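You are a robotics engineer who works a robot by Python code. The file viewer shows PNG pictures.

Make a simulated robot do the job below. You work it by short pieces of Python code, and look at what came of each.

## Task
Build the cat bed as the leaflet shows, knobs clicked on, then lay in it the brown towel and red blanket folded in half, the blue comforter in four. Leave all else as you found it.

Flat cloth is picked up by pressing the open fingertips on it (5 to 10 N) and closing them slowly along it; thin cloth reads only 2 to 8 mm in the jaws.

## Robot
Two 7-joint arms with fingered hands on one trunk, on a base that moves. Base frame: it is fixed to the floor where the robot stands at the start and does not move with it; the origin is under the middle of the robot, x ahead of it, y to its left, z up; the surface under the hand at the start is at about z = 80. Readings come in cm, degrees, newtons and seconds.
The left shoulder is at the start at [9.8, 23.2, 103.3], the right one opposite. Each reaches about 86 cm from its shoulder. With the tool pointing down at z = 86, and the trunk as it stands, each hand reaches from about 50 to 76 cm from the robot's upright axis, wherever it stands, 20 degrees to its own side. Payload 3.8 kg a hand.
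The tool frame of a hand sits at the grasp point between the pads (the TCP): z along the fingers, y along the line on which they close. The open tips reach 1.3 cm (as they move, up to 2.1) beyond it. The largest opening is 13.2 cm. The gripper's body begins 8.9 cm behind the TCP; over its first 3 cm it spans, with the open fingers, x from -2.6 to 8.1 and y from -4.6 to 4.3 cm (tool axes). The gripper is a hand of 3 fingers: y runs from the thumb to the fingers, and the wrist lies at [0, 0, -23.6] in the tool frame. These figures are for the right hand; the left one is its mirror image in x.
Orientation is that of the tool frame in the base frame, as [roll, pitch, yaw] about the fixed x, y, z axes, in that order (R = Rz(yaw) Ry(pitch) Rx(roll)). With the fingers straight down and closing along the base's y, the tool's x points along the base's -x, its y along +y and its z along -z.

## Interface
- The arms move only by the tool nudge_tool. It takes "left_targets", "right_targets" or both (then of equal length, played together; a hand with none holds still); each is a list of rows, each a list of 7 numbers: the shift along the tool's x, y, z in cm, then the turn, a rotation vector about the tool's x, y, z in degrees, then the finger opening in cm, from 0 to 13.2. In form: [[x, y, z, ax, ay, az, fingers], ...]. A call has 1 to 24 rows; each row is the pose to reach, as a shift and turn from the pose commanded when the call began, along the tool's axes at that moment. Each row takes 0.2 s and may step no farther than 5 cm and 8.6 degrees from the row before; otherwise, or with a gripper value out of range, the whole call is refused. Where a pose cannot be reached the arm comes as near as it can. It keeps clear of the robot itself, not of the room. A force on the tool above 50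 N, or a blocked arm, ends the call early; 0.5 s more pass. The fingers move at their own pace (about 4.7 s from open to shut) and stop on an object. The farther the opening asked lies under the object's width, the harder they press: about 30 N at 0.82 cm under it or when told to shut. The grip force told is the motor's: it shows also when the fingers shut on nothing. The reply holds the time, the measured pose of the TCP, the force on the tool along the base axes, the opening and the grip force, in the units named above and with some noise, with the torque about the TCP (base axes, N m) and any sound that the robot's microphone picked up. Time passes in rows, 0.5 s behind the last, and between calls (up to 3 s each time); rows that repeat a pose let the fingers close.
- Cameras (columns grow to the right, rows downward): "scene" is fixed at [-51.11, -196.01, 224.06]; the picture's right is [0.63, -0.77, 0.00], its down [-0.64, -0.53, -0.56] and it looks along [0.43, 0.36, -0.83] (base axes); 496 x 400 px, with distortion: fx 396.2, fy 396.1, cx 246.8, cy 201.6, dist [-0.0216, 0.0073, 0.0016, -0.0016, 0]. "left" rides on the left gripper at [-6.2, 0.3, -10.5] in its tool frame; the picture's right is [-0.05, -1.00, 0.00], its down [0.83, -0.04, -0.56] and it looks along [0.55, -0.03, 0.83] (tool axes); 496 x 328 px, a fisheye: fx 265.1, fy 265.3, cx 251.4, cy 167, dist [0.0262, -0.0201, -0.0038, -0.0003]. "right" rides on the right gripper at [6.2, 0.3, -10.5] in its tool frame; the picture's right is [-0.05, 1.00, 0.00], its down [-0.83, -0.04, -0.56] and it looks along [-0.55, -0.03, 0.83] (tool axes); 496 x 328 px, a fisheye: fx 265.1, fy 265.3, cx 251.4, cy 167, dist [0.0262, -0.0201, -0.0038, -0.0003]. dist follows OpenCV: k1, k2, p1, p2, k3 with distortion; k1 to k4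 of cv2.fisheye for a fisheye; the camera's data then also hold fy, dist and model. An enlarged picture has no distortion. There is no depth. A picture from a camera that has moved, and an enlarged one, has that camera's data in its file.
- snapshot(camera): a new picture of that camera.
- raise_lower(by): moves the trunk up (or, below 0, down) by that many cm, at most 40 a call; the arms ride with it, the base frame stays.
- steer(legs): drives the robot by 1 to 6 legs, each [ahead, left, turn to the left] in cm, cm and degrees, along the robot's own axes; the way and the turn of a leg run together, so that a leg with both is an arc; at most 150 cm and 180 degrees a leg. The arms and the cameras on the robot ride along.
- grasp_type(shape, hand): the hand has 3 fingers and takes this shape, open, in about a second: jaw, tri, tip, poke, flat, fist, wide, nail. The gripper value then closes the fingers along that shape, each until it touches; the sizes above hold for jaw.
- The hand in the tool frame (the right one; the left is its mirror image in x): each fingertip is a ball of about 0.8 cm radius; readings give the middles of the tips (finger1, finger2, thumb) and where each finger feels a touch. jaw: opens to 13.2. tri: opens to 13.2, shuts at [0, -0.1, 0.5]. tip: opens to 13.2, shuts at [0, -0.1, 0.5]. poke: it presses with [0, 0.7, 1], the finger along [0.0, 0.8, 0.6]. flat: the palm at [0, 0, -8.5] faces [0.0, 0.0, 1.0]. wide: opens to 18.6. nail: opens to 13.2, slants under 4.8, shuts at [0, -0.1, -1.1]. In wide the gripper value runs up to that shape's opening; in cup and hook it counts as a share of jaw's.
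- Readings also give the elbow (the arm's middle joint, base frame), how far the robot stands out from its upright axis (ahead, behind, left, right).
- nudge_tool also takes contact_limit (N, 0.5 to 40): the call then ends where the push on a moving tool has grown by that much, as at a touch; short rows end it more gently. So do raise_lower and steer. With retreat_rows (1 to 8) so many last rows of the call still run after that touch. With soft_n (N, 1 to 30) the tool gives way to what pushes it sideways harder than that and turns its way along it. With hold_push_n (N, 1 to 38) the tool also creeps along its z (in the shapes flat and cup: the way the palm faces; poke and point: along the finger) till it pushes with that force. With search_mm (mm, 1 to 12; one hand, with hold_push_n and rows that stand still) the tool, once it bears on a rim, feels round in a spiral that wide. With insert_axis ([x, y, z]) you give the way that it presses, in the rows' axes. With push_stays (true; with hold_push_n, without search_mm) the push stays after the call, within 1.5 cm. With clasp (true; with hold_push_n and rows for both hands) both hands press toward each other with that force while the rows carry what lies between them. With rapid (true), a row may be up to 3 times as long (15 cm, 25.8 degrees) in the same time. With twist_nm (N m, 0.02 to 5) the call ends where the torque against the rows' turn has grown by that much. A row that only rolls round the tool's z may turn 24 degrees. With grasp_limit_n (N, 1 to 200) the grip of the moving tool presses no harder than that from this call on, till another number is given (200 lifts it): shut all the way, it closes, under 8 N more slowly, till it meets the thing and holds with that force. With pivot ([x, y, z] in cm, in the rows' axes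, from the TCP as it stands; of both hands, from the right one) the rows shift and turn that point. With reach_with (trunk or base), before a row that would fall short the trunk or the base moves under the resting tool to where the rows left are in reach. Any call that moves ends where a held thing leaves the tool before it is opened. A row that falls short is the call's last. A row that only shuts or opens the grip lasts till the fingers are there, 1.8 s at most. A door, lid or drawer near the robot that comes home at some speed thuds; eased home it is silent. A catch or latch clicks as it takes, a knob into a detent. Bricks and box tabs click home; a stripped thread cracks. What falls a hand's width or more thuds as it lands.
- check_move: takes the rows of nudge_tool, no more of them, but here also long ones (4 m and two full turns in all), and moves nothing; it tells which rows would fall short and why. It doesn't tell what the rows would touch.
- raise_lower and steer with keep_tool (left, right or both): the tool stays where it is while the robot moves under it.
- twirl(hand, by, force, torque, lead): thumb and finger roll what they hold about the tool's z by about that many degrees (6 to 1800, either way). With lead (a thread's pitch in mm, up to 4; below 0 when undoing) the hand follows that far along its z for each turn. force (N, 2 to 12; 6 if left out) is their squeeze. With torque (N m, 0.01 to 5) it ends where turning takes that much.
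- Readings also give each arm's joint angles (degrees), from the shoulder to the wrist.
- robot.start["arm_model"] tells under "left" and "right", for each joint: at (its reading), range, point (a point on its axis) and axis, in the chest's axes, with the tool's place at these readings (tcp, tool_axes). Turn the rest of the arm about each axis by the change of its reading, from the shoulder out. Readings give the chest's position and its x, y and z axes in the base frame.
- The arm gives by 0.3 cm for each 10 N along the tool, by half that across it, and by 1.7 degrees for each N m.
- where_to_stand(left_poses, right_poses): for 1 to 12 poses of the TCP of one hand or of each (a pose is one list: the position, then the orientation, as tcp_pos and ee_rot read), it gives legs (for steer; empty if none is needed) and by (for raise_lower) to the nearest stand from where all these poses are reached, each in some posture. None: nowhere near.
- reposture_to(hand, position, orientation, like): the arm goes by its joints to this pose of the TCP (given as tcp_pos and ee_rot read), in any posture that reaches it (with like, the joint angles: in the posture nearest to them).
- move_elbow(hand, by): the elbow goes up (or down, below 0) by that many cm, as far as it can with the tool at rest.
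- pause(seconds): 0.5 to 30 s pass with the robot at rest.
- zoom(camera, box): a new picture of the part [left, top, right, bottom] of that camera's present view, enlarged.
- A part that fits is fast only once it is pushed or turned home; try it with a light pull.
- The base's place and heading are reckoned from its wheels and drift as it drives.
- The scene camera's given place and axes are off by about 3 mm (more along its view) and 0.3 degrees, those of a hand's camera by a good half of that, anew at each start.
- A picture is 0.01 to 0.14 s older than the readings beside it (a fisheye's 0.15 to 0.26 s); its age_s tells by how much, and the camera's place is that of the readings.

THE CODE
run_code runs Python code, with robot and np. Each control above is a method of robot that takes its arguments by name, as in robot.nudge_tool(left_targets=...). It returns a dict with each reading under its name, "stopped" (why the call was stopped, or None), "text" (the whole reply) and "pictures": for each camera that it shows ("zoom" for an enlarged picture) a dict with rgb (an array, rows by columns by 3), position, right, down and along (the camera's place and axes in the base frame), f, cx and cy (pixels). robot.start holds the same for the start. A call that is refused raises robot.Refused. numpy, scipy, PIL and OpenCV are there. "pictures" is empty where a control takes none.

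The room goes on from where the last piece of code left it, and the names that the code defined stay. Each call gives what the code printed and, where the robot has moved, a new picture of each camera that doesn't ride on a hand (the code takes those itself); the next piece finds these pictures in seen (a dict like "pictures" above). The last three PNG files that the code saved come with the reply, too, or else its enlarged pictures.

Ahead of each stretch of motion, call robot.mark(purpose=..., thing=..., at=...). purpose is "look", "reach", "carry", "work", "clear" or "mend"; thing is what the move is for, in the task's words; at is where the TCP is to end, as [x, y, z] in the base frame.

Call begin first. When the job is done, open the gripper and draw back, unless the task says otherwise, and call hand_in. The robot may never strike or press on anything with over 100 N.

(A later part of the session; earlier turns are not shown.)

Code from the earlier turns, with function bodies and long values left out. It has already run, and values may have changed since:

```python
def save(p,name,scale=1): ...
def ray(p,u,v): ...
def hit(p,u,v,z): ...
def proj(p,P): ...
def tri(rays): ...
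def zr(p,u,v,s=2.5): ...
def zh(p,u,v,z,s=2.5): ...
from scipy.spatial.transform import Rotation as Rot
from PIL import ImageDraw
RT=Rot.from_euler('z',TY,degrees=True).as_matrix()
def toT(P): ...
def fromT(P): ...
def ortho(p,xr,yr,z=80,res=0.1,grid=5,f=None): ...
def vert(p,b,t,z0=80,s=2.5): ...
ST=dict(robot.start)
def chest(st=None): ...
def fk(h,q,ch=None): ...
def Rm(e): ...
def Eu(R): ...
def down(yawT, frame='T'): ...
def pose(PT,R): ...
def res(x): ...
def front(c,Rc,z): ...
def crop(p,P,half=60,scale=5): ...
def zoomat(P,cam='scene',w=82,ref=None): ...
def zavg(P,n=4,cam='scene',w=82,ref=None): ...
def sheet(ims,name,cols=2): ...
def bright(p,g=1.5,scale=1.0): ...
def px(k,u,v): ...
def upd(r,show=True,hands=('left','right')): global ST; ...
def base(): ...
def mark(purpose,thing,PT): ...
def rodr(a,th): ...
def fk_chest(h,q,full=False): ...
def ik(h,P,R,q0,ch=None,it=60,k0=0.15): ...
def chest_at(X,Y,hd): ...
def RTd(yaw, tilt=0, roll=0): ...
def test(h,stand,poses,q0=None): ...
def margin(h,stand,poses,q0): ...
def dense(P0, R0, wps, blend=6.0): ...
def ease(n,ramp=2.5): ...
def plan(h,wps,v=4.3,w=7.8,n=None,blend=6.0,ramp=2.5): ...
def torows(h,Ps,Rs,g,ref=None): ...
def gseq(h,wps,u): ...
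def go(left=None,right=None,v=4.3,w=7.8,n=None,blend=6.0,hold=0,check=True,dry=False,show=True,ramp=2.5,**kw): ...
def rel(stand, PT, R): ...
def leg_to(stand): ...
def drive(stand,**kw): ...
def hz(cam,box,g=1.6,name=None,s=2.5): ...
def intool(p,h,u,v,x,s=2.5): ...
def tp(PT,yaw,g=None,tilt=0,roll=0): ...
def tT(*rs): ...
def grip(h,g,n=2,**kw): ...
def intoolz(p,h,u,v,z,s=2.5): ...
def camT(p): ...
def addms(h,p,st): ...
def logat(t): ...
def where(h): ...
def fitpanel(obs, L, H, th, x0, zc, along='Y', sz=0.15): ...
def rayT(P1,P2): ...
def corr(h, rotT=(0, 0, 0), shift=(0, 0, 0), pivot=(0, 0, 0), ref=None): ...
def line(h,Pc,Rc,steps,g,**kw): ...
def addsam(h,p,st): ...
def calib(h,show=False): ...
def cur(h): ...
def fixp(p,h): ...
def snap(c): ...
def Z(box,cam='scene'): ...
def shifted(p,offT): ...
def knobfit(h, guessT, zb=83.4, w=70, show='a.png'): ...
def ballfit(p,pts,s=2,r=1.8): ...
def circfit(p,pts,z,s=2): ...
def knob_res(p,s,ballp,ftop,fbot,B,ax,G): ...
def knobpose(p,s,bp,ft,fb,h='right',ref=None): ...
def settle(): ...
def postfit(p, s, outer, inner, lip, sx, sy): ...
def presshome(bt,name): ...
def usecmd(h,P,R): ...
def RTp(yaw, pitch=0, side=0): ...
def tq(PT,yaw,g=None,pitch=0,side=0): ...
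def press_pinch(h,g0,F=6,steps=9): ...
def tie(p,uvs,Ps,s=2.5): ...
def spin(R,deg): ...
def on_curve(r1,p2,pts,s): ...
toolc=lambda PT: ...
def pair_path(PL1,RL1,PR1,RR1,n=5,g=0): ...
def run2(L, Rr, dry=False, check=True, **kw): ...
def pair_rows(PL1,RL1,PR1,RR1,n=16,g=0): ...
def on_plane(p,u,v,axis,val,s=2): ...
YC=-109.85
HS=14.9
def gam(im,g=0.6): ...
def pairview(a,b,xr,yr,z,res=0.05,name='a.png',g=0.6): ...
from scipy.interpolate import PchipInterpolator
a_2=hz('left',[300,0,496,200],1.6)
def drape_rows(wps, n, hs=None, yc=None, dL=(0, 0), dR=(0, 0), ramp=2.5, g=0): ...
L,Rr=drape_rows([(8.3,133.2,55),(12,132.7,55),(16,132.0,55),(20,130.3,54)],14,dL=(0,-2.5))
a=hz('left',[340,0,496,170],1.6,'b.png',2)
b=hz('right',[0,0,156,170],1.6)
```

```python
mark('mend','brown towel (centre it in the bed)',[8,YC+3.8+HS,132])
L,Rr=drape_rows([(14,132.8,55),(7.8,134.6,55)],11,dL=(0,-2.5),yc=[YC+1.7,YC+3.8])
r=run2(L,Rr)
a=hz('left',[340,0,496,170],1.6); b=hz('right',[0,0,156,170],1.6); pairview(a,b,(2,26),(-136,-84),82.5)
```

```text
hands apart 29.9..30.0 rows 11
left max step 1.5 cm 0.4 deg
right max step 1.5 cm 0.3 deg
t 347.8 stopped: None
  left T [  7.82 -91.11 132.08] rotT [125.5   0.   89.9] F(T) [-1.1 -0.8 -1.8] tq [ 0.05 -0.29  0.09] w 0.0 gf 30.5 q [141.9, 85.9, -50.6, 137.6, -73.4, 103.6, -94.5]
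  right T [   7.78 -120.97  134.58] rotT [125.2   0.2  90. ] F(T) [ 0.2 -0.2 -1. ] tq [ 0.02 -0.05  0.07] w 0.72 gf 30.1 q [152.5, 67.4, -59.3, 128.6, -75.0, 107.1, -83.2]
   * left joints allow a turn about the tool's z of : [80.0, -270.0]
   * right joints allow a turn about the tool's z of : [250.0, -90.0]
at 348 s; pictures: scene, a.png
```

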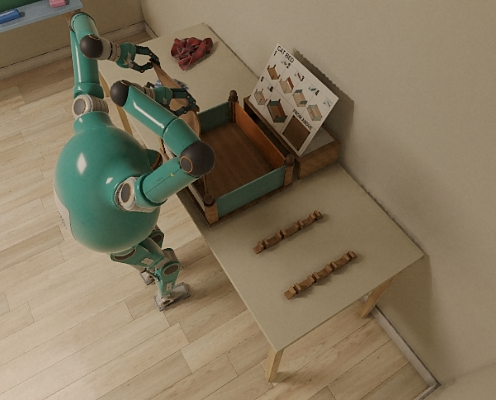

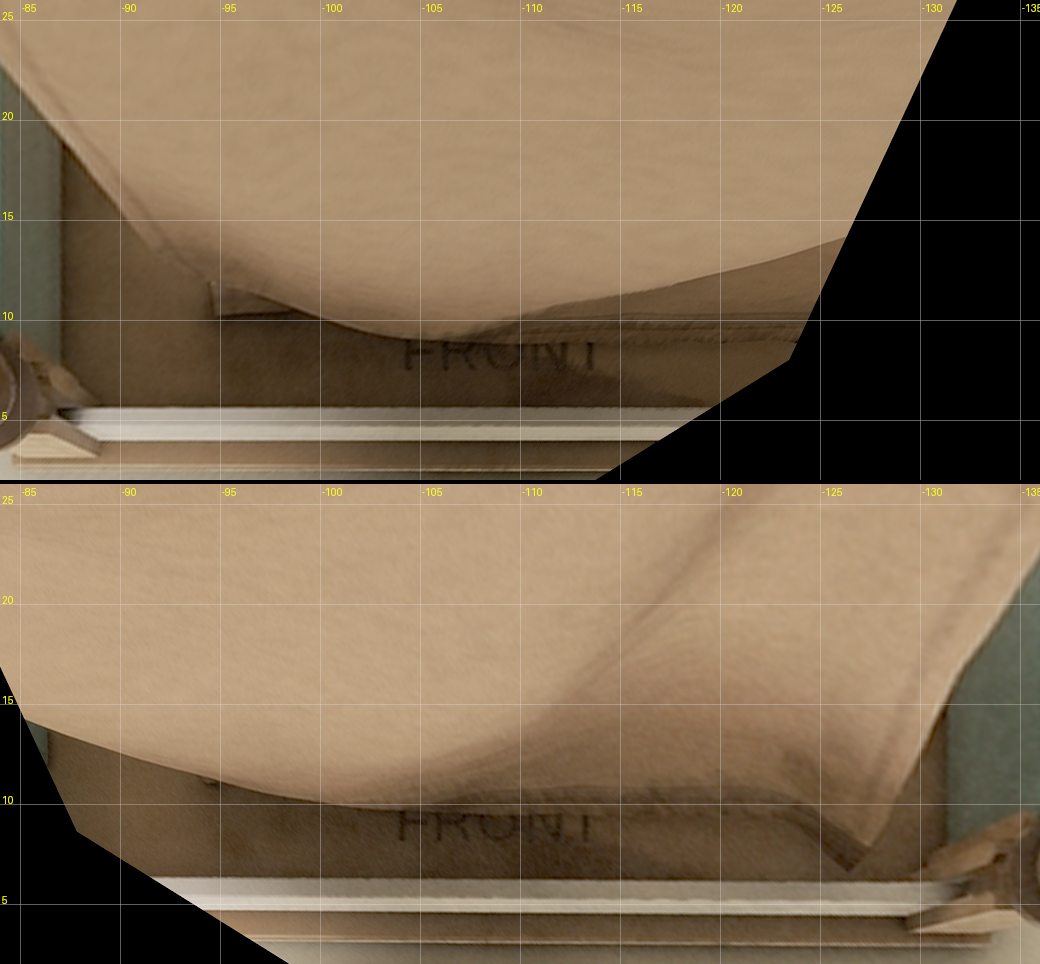

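```python
mark('work','brown towel (lay the lower half in the bed)',[20,YC+3.8+HS,128])
L,Rr=drape_rows([(8.5,133.2,55),(12,132.7,55),(16,132.0,55),(20.3,130.3,54)],13,dL=(0,-2.5),yc=YC+3.9)
r=run2(L,Rr)
a=hz('left',[340,0,496,170],1.6); b=hz('right',[0,0,156,170],1.6); pairview(a,b,(2,26),(-136,-84),82.1)
```

```text
hands apart 29.9..29.9 rows 13
left max step 1.4 cm 0.3 deg
right max step 1.4 cm 0.3 deg
t 350.8 stopped: None
  left T [ 20.3  -91.07 127.89] rotT [125.3  -0.1  90. ] F(T) [-1.  -0.9 -1.9] tq [ 0.05 -0.29  0.09] w 0.0 gf 30.1 q [125.7, 83.4, -59.7, 132.3, -96.4, 92.0, -102.4]
  right T [  20.38 -120.89  130.32] rotT [125.7   0.1  90.3] F(T) [ 0.  -0.1 -0.8] tq [ 0.   -0.01  0.07] w 0.72 gf 30.1 q [137.2, 67.7, -67.2, 124.3, -95.2, 96.9, -93.1]
   * left joints allow a turn about the tool's z of : [70.0, -270.0]
   * right joints allow a turn about the tool's z of : [260.0, -80.0]
at 351 s; pictures: scene, a.png
```

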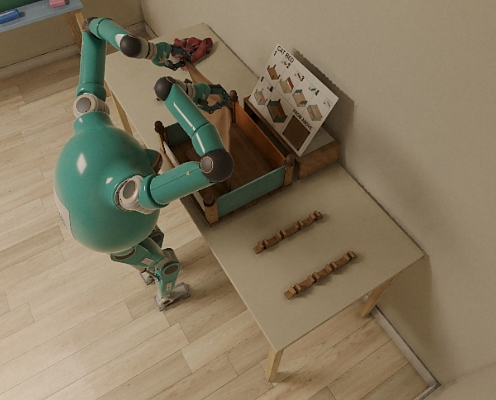

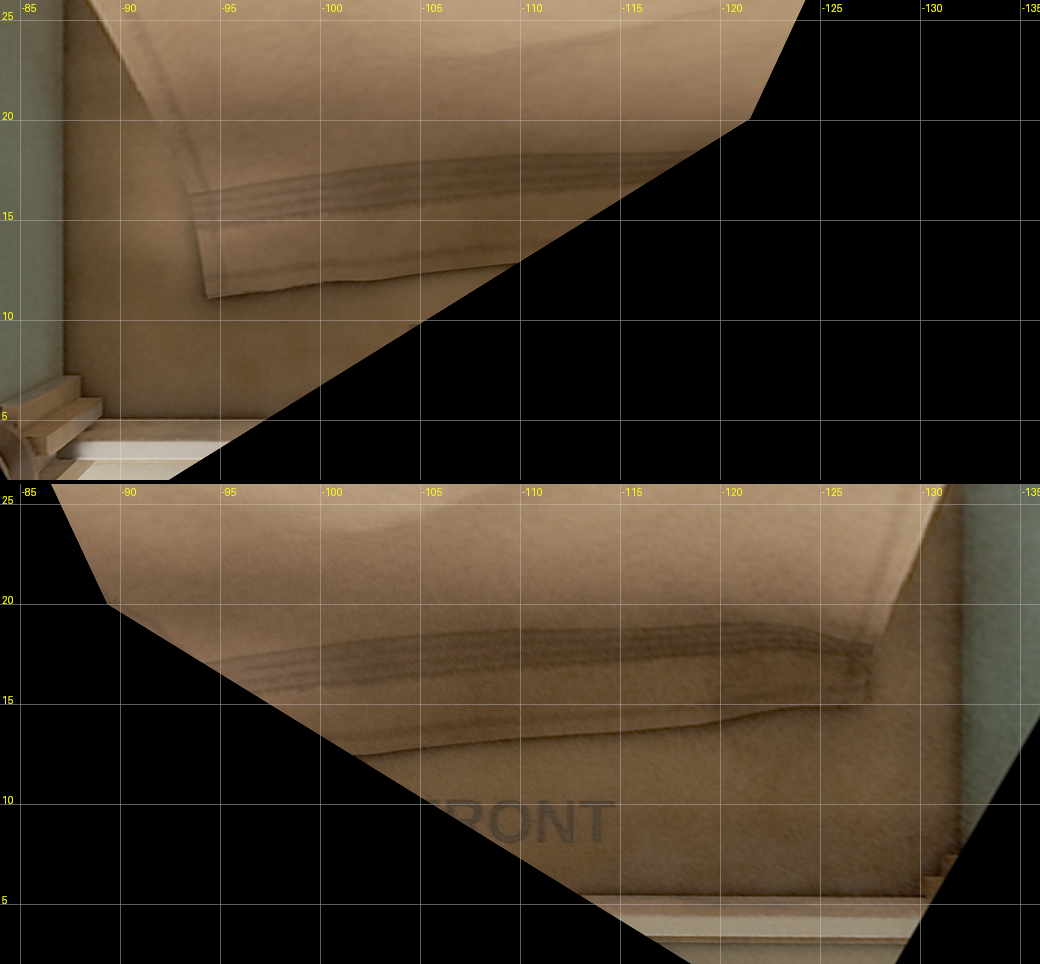

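```python
mark('work','brown towel (lay the lower half in the bed)',[42,YC+HS,108])
L,Rr=drape_rows([(24,126.3,52),(32,118.3,42),(42,108.2,30)],16,dL=[(0,-0.3),(0,0),(0,0)],yc=[YC+2,YC+0.3,YC-0.3])
r=run2(L,Rr)
a=hz('left',[330,0,496,220],1.6); b=hz('right',[0,0,166,220],1.6); pairview(a,b,(2,44),(-136,-84),82.1,res=0.07)
s=Z([160,115,280,215],'scene'); bright(s,1.6,2).save('b.png')
```

```text
hands apart 29.8..29.9 rows 16
left max step 2.3 cm 2.0 deg
right max step 2.8 cm 2.1 deg
t 354.6 stopped: None
  left T [ 41.88 -95.19 108.1 ] rotT [150.3  -0.1  90.2] F(T) [-0.8 -0.5 -1.2] tq [ 0.04 -0.24  0.04] w 0.0 gf 29.7 q [107.2, 52.7, -74.5, 82.3, -101.9, 77.5, -125.5]
  right T [  41.99 -124.96  108.14] rotT [149.8  -0.3  89.7] F(T) [-0.1 -0.1 -0.5] tq [ 0.04 -0.02  0.04] w 0.74 gf 29.5 q [110.7, 55.2, -80.7, 84.4, -99.2, 74.1, -122.7]
   * left joints allow a turn about the tool's z of : [40.0, -330.0]
   * right joints allow a turn about the tool's z of : [300.0, -50.0]
at 355 s; pictures: scene, a.png, b.png
```

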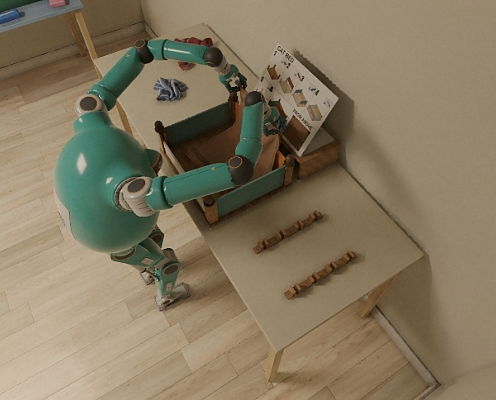

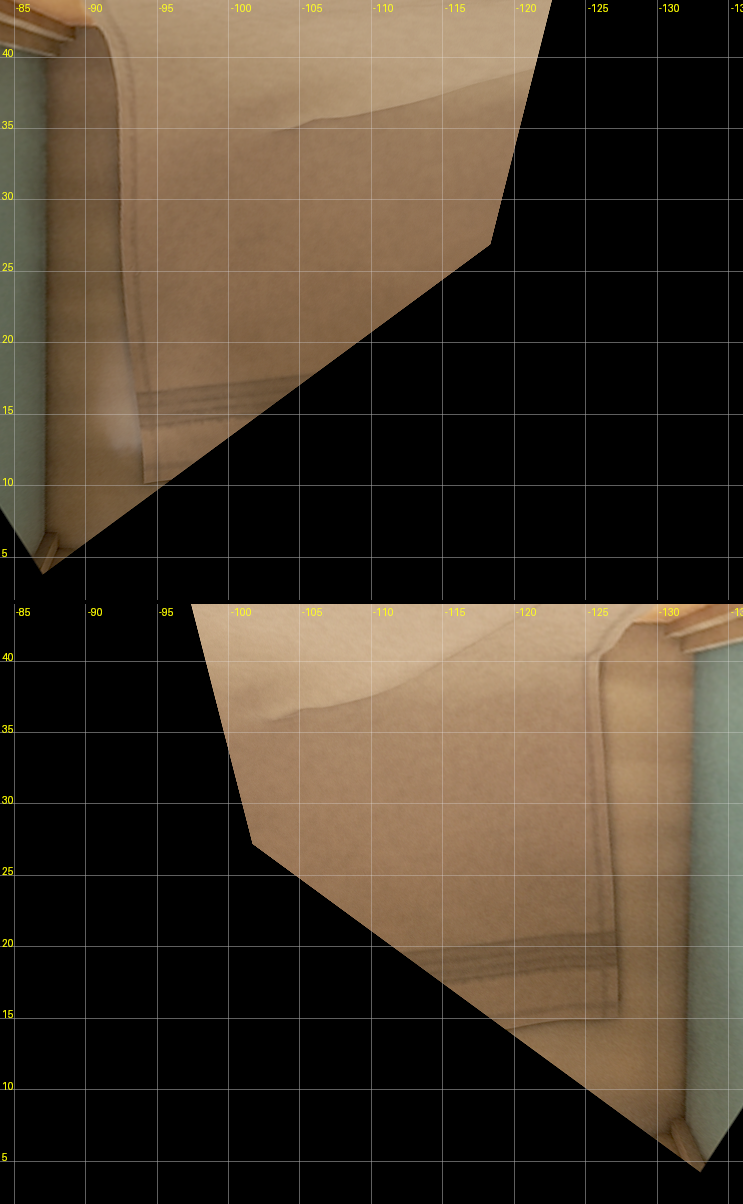

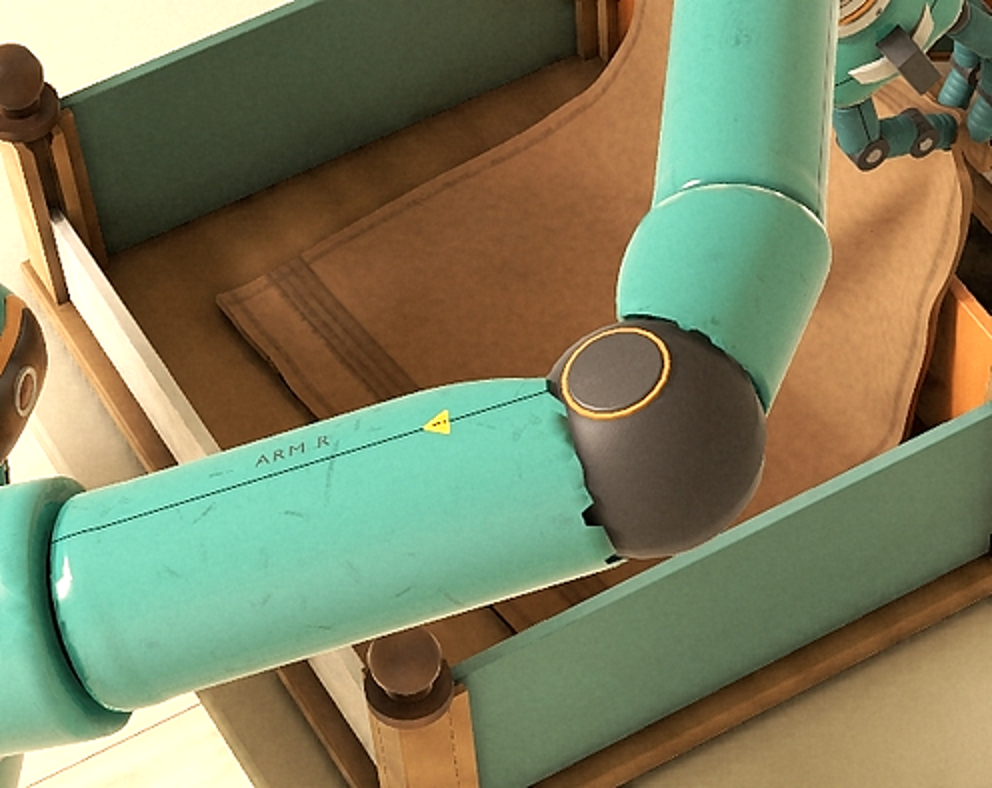

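```python
P,R=cur('right'); uv=proj(snap('scene'),(P+RT@np.array([1,2.7,-0.4]))[None])[0]; print(uv)
s=Z([uv[0]-22,uv[1]-18,uv[0]+18,uv[1]+22],'scene'); bright(s,1.5,2).save('a.png')
b=hz('right',[150,60,330,230],1.6,'b.png',2)
a=hz('left',[200,0,300,20],1.4,'c.png',2)
```

```text
[277.86 130.2 ]
at 355 s; pictures: a.png, b.png, c.png
```

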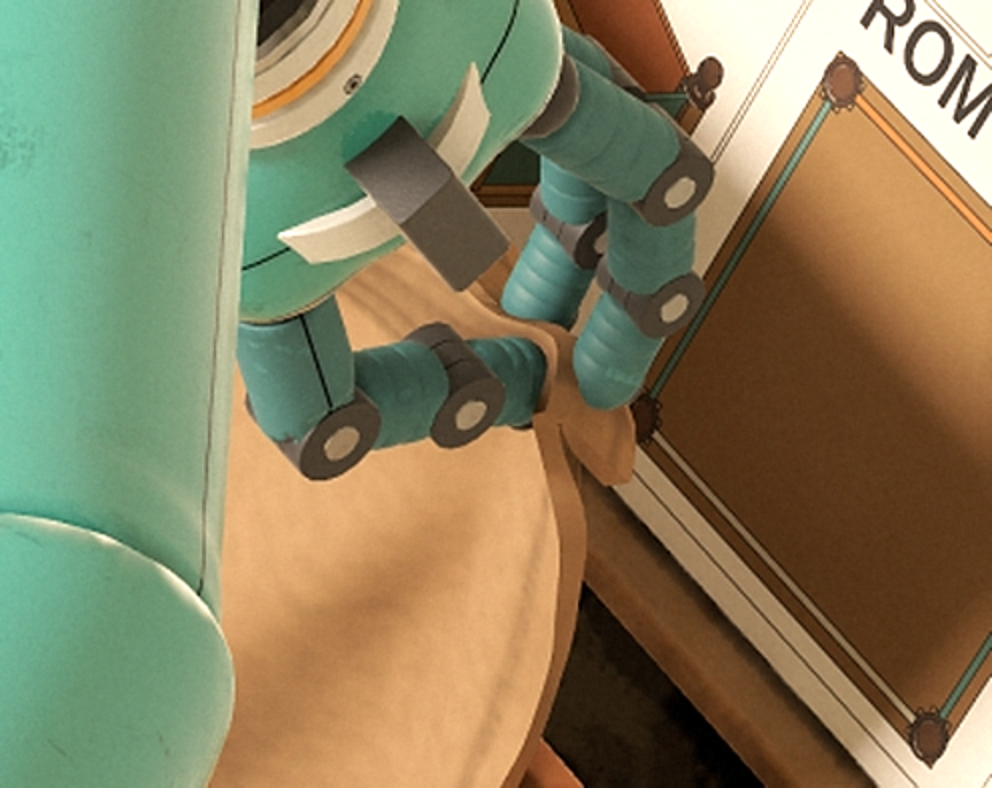

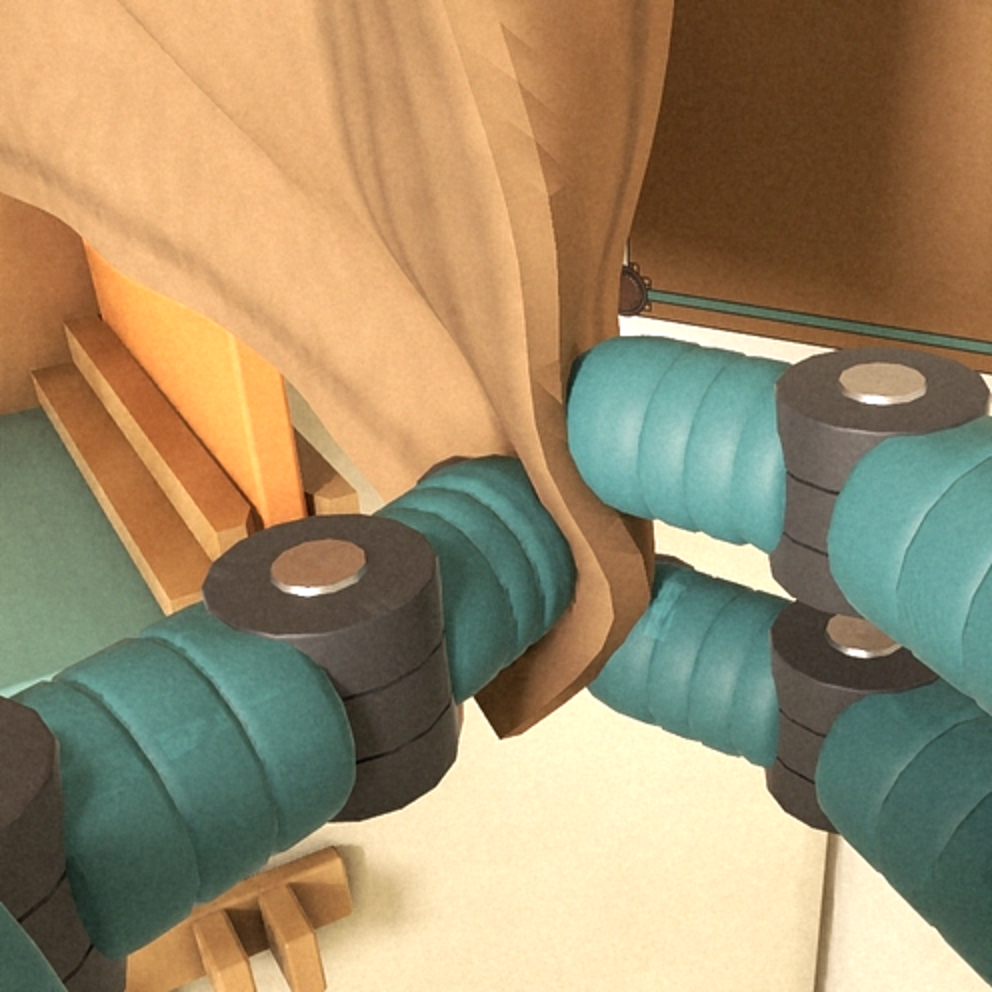

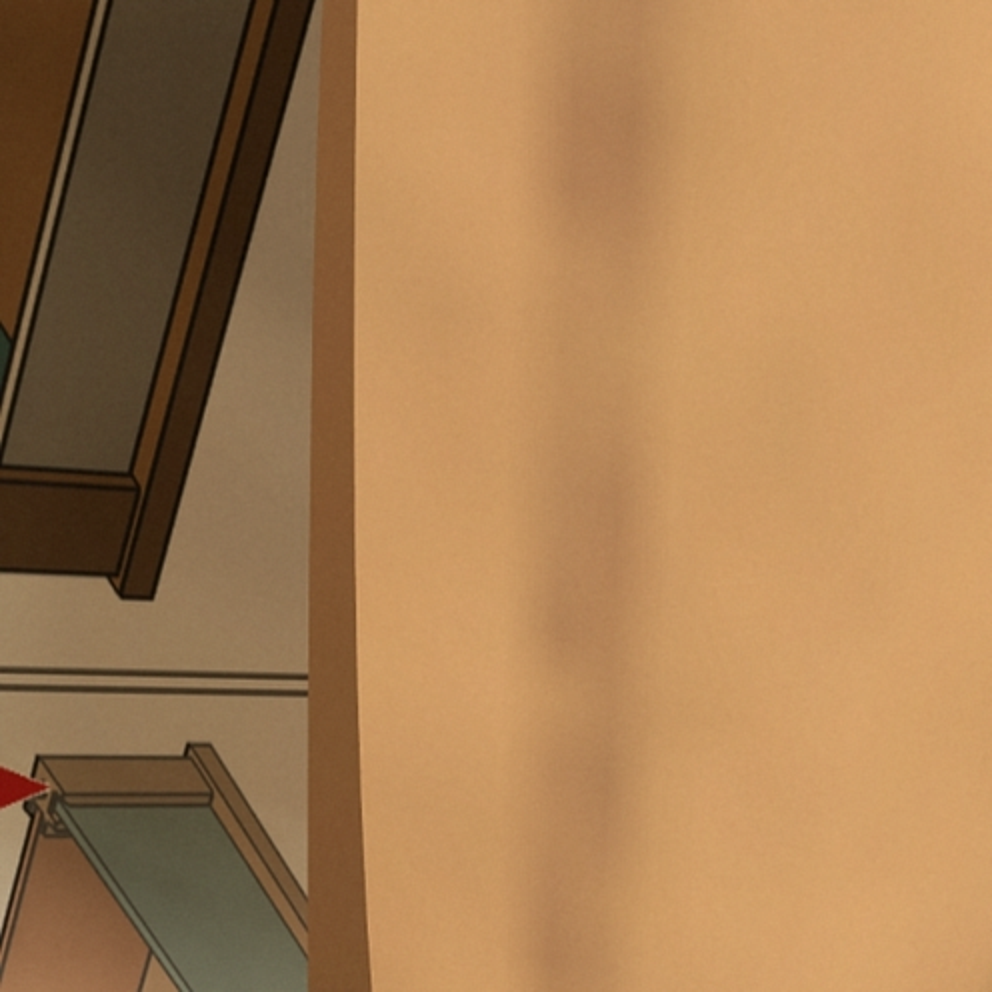

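```python
P,R=cur('right'); off=RT@np.array([1.0,2.7,-0.2])
im=bright(s,1.5,2); dr=ImageDraw.Draw(im)
for nm,t in [('tcp',(0,0,0)),('x0',(0,0.3,-10.5)),('x-2.6',(-2.6,0.3,-10.5)),('x-4',(-4,0.3,-10.5)),('x-6.2',(-6.2,0.3,-10.5)),('x6.2',(6.2,0.3,-10.5)),('f2',ST['right_fingertips'][1]),('th',ST['right_fingertips'][2])]:
    uv=proj(s,(P+R@np.array(t)+off)[None])[0]*2; dr.ellipse([uv[0]-4,uv[1]-4,uv[0]+4,uv[1]+4],fill='red'); dr.text((uv[0]+6,uv[1]),nm,fill='yellow')
im.save('a.png')
```

```text
at 355 s; pictures: a.png
```

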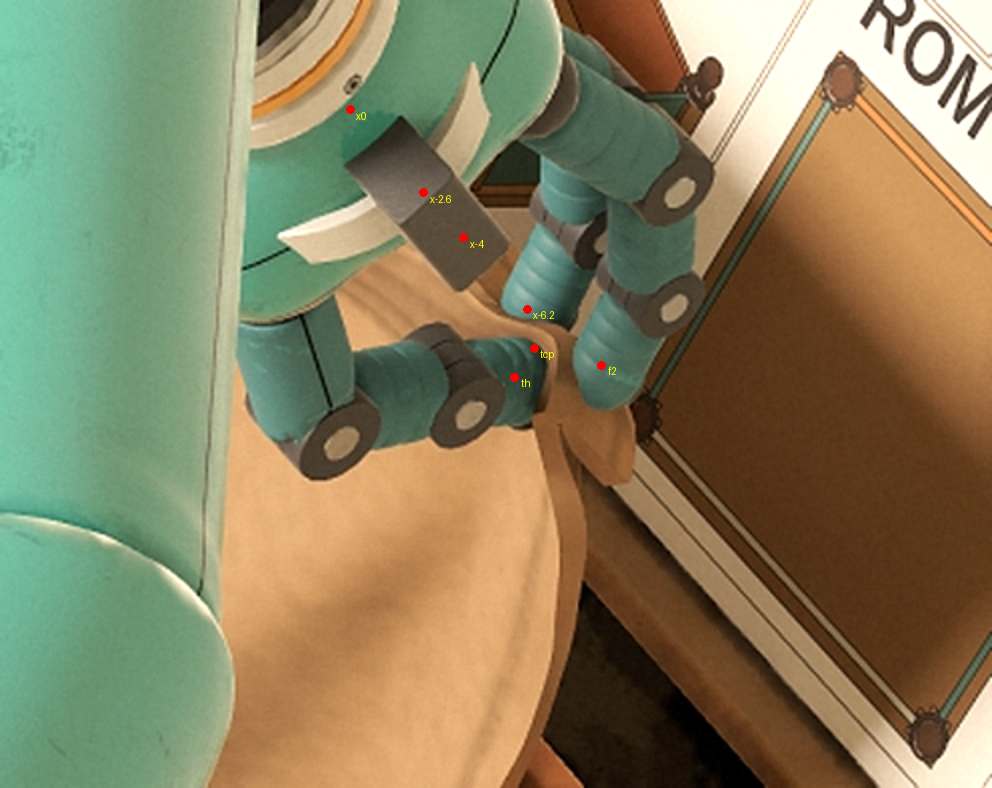

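```python
def rows5(WL,WR,n,ramp=2.5,g=0):
    # waypoints (X,Y,z,pitch,yaw) for each hand, same count; the start is the present pose
    out={}; W={}
    for h,w in (('left',WL),('right',WR)):
        if w is None: continue
        P0,R0=cur(h); P0=toT(P0); M=RT.T@R0; zt=M[:,2]; p0=np.degrees(np.arctan2(zt[0],-zt[2]))
        M2=Rot.from_euler('y',p0,degrees=True).as_matrix()@M; y0=np.degrees(np.arctan2(M2[1,0],M2[0,0]))
        y0=y0+360*round((w[0][4]-y0)/360)
        W[h]=np.array([[*P0,p0,y0]]+[list(x) for x in w],float)
    seg=np.max([np.linalg.norm(np.diff(x[:,:3],axis=0),axis=1)+0.15*np.abs(np.diff(x[:,3:],axis=0)).sum(1) for x in W.values()],0); sN=np.r_[0,np.cumsum(seg)]
    gs=np.broadcast_to(g,(n,))
    for h,x in W.items():
        Q=PchipInterpolator(sN,x)(np.clip(ease(n,ramp),0,1)*sN[-1]); out[h]=[(fromT(q[:3]),RTp(q[4],q[3]),float(gg)) for q,gg in zip(Q,gs)]
    return out.get('left'),out.get('right')
mark('work','brown towel (fold in half)',[16.5,-95.4,85.5])
WL=[(38,-93.8,104.5,30,93),(30,-93.9,97,27,96),(22,-94.8,89.5,18,96),(16.5,-95.4,85.6,8,96)]
WR=[(41.3,-123.5,103.3,30,93),(34,-123.4,96,27,96),(26.8,-124.1,89.2,18,96),(21.7,-124.65,85.8,8,96)]
L,Rr=rows5(WL,WR,22)
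r=run2(L,Rr)
a=hz('left',[120,0,496,328],1.6,'b.png',2); b=hz('right',[0,0,376,328],1.6,'c.png',2); pairview(a,b,(2,30),(-136,-84),82.3,res=0.05)
```

```text
hands apart 29.7..30.0 rows 22
left max step 1.8 cm 2.5 deg
right max step 1.8 cm 2.5 deg
t 359.7 stopped: None
  left T [ 16.51 -95.44  85.63] rotT [172.    1.1  95.7] F(T) [-0.2 -0.7 -0.9] tq [ 0.09 -0.13  0.02] w 0.0 gf 29.6 q [87.3, 60.2, -83.9, 124.6, -107.9, 75.0, -88.6]
  right T [  21.57 -124.73   85.89] rotT [172.1   1.   96.1] F(T) [-0.  -0.2 -0.3] tq [ 0.06 -0.04  0.  ] w 0.74 gf 29.9 q [93.3, 58.8, -89.4, 115.0, -102.7, 70.2, -106.0]
   * left joints allow a turn about the tool's z of : [90.0, -280.0]
   * right joints allow a turn about the tool's z of : [300.0, -60.0]
at 360 s; pictures: scene, b.png, c.png, a.png
```

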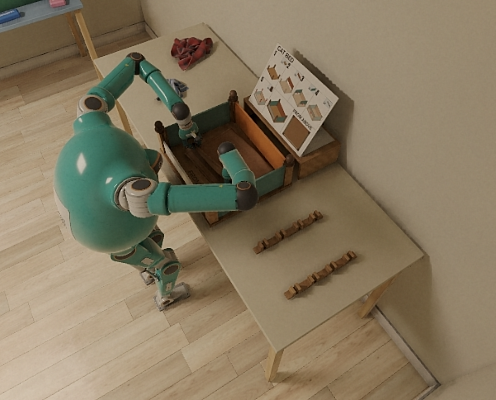

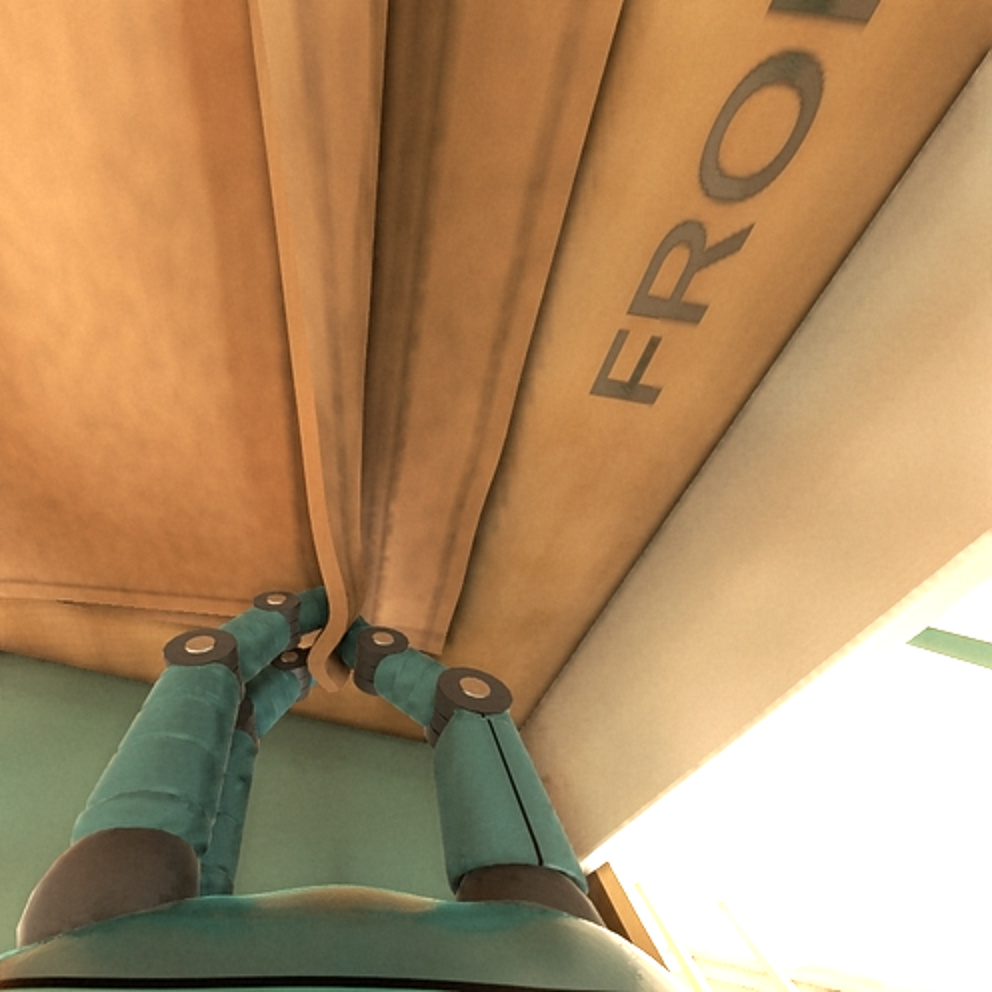

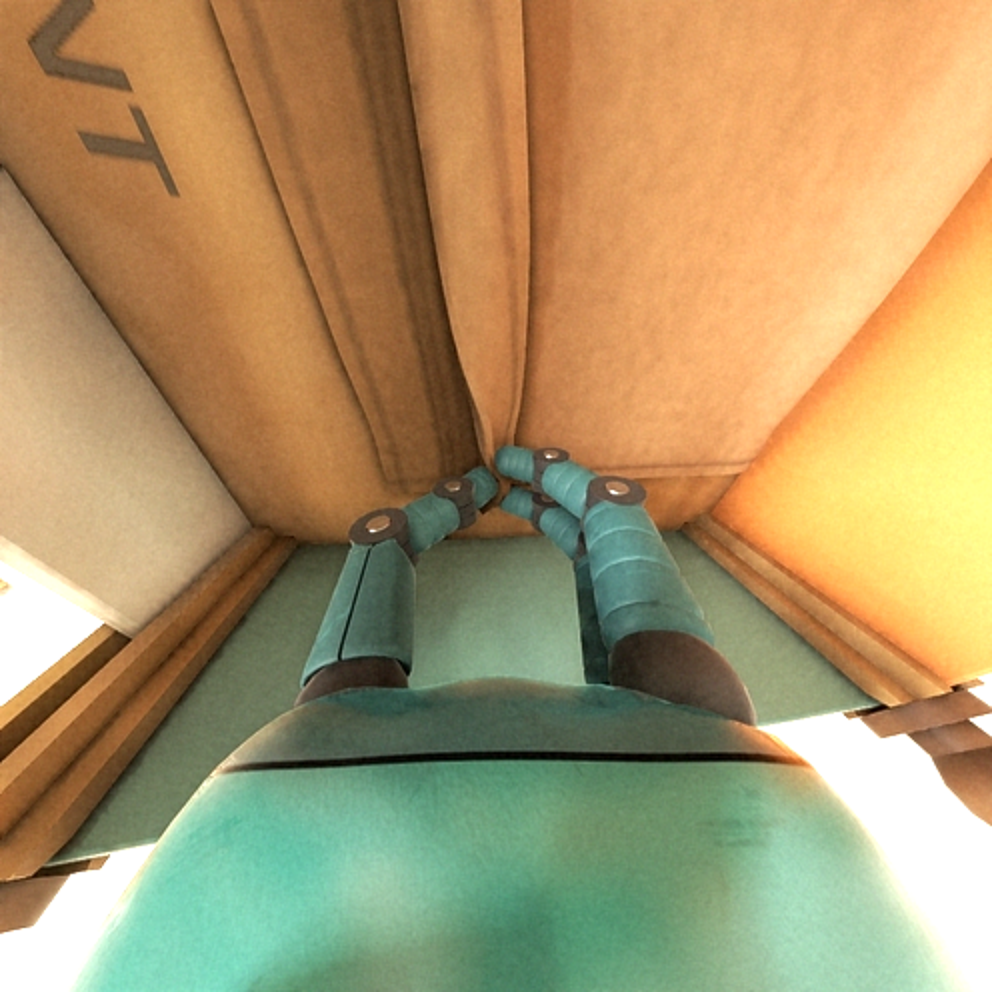

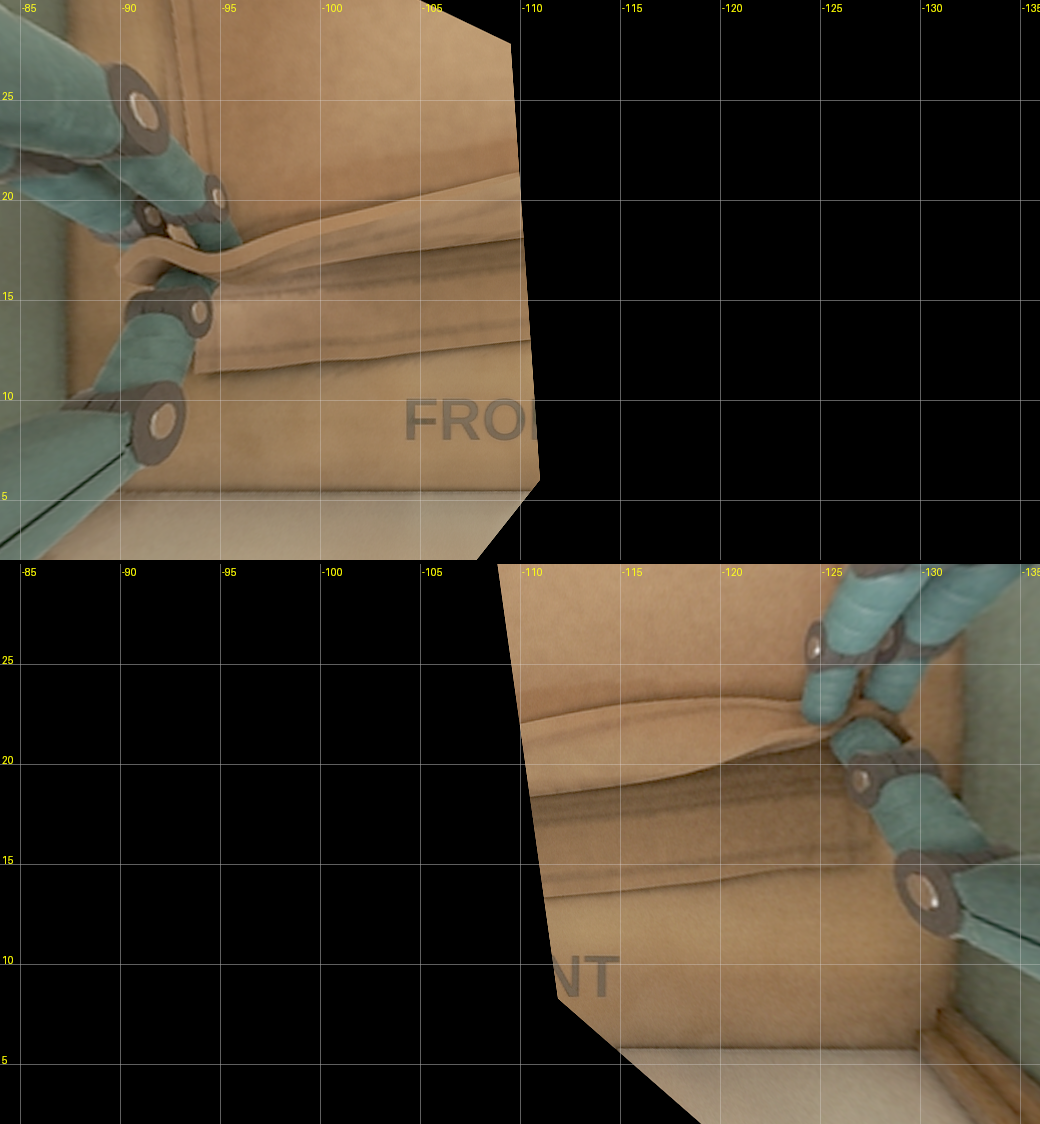

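```python
mark('work','brown towel (fold in half)',[14.9,-95.4,84.6])
L,Rr=rows5([(14.8,-95.35,84.6,14,96)],[(19.0,-125.2,84.7,10,96)],6)
r=run2(L,Rr,contact_limit=6)
mark('clear','brown towel',[15,-95.4,92])
r=grip(['left','right'],3.6,1)
a=hz('left',[120,0,496,328],1.4,'b.png',2); b=hz('right',[0,0,376,328],1.4,'c.png',2); pairview(a,b,(2,30),(-136,-84),82.6,res=0.05)
```

```text
hands apart 29.7..30.1 rows 6
left max step 0.5 cm 1.5 deg
right max step 0.7 cm 0.5 deg
t 361.7 stopped: None
  left T [ 14.73 -95.37  84.6 ] rotT [166.3   1.4  95.9] F(T) [ 0.3 -1.8 -0.2] tq [ 0.11 -0.12  0.03] w 0.0 gf 30.2 q [84.8, 60.3, -85.7, 131.9, -119.2, 76.6, -79.7]
  right T [  19.04 -125.22   84.71] rotT [170.5   0.6  96.1] F(T) [0.5 0.7 0.2] tq [ 0.08 -0.02  0.02] w 0.74 gf 30.8 q [91.2, 60.7, -90.4, 121.5, -108.5, 69.4, -100.4]
   * left joints allow a turn about the tool's z of : [130.0, -280.0]
   * right joints allow a turn about the tool's z of : [300.0, -80.0]
t 363.0 stopped: None
  left T [ 14.74 -95.39  84.6 ] rotT [166.4   1.4  95.8] F(T) [-0.4 -0.8 -0.9] tq [ 0.13 -0.09  0.03] w 3.79 gf 0.1 q [84.9, 60.3, -85.7, 131.8, -119.0, 76.6, -79.8]
  right T [  19.02 -125.23   84.7 ] rotT [170.1   1.   96. ] F(T) [ 0.1 -0.5 -0.3] tq [0.07 0.01 0.03] w 3.34 gf 0.0 q [91.3, 60.6, -90.5, 121.8, -109.2, 69.7, -99.8]
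   * left_mean force : [-0.64, -0.89, -0.81]
   * right_mean force : [0.07, -0.18, -0.04]
   * left joints allow a turn about the tool's z of : [130.0, -280.0]
   * right joints allow a turn about the tool's z of : [300.0, -80.0]
  tips [[-1.24, 2.63, 0.52], [1.2, 2.58, 0.5], [0.07, -2.83, 0.39]]
  tips [[1.24, 2.4, 0.49], [-1.21, 2.38, 0.42], [0.02, -2.46, 0.37]]
at 363 s; pictures: scene, b.png, c.png, a.png
```

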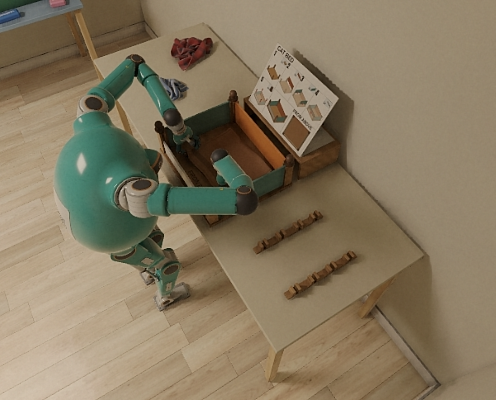

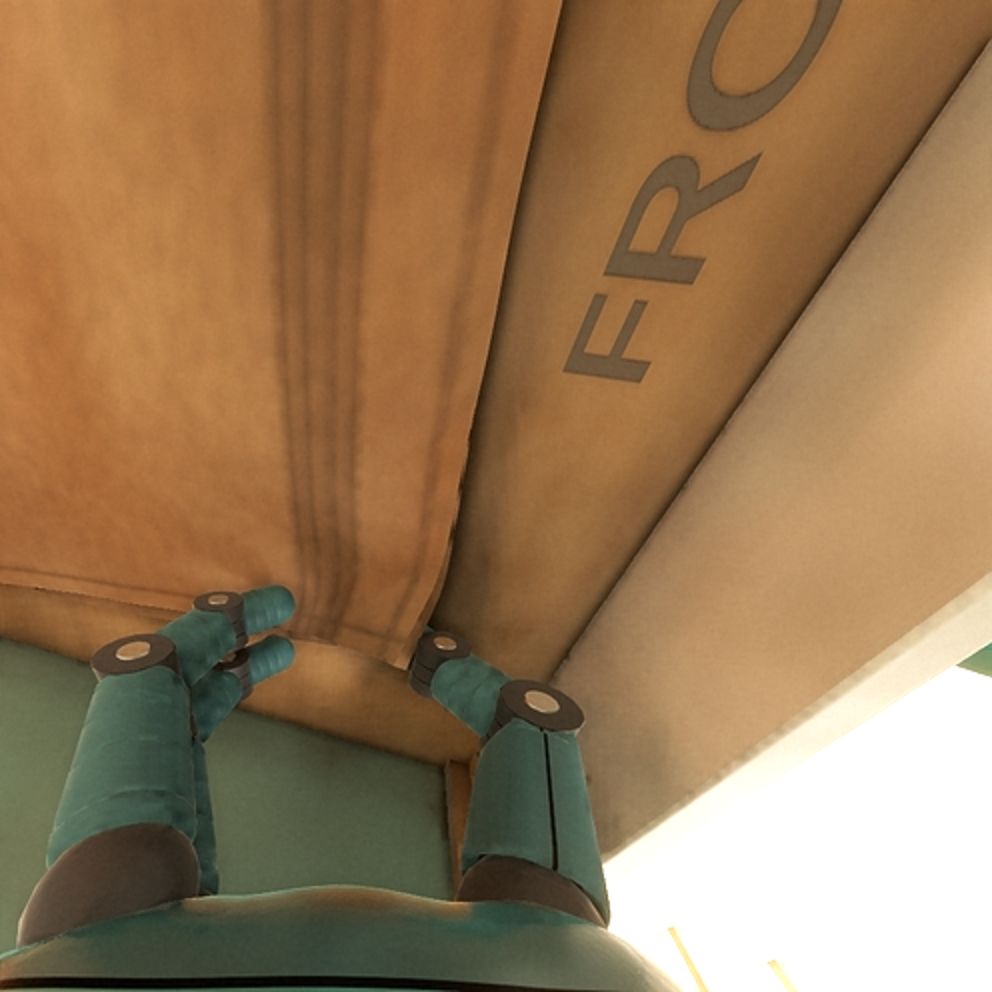

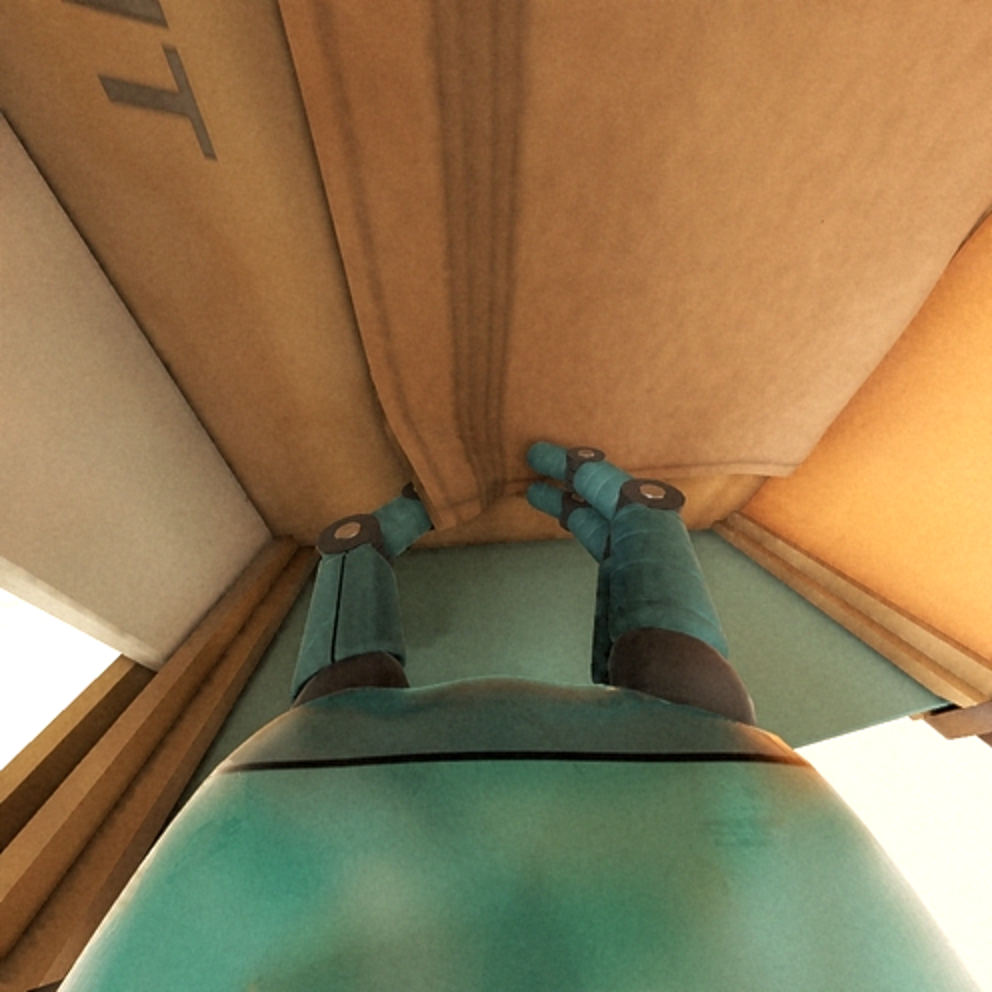

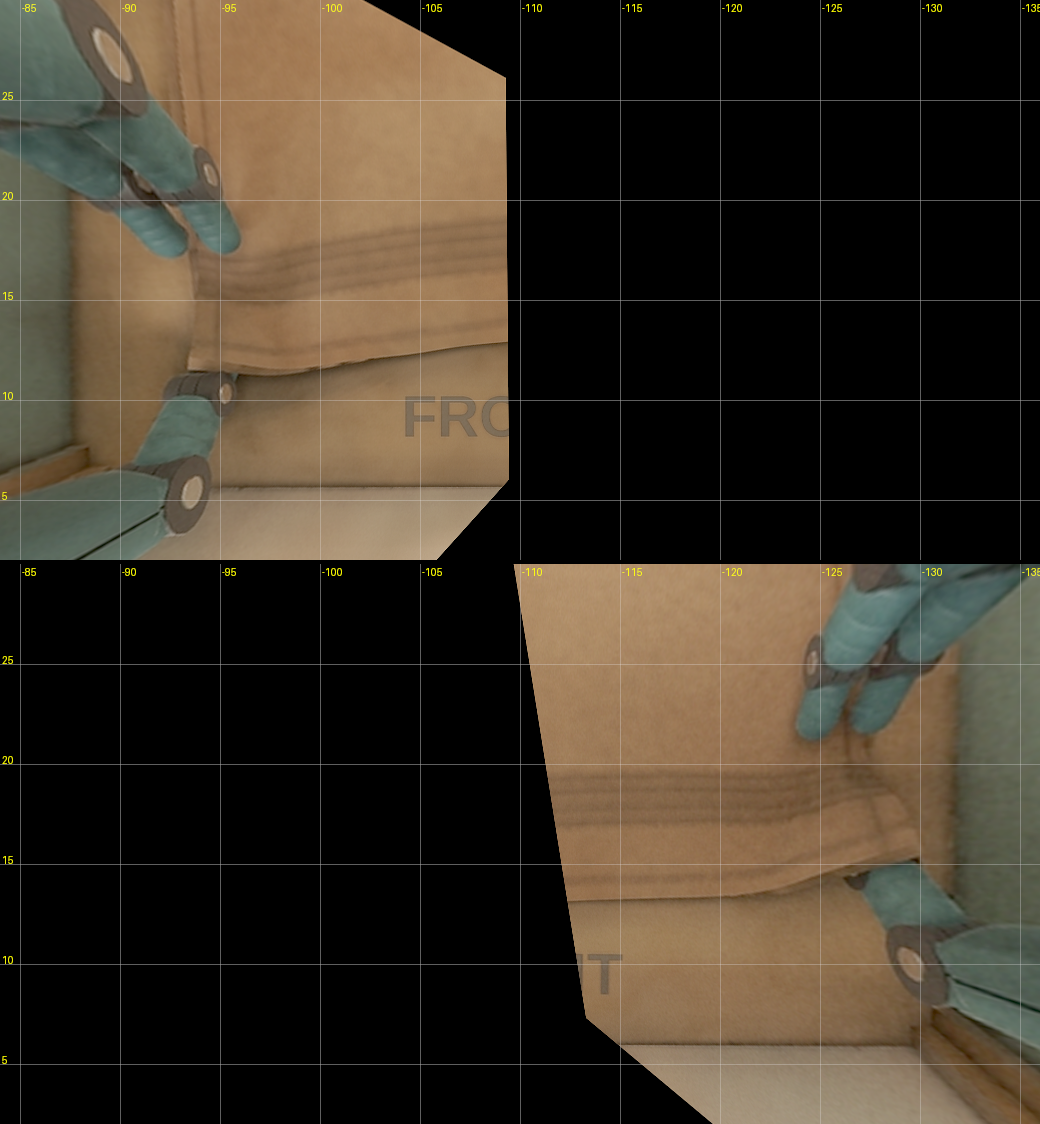

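```python
mark('clear','brown towel',[20,-95,112])
L,Rr=rows5([(13.3,-95.5,85.7,4,96),(13,-95.5,92,0,95),(20,-95,112,5,90)],[(16.0,-125.5,85.4,4,96),(15.3,-125.4,92,0,95),(20,-125,112,5,90)],15,g=3.6)
r=run2(L,Rr)
a=hz('left',[60,0,496,250],1.4); b=hz('right',[0,0,436,250],1.4); pairview(a,b,(2,46),(-136,-84),82.8,res=0.07,g=0.7)
s=Z([160,105,300,225],'scene'); bright(s,1.6,2).save('b.png')
sr=Z([160,25,225,80],'scene'); bright(sr,1.8,2).save('c.png')
```

```text
hands apart 29.9..30.1 rows 15
left max step 2.7 cm 4.9 deg
right max step 2.8 cm 2.9 deg
t 366.7 stopped: None
  left T [ 19.88 -94.95 112.03] rotT [175.1  -0.1  90.4] F(T) [-0.2 -0.5 -0.9] tq [ 0.09 -0.07  0.01] w 3.79 gf 0.1 q [112.7, 65.1, -67.3, 108.3, -71.4, 98.7, -109.8]
  right T [  20.1  -124.94  112.03] rotT [175.5   0.   89.8] F(T) [-0.  -0.5 -0.3] tq [ 0.07 -0.01  0.01] w 3.67 gf 0.1 q [118.7, 67.0, -75.5, 108.6, -68.3, 94.2, -110.1]
   * left joints allow a turn about the tool's z of : [60.0, -290.0]
   * right joints allow a turn about the tool's z of : [310.0, -60.0]
at 367 s; pictures: scene, a.png, b.png, c.png
```

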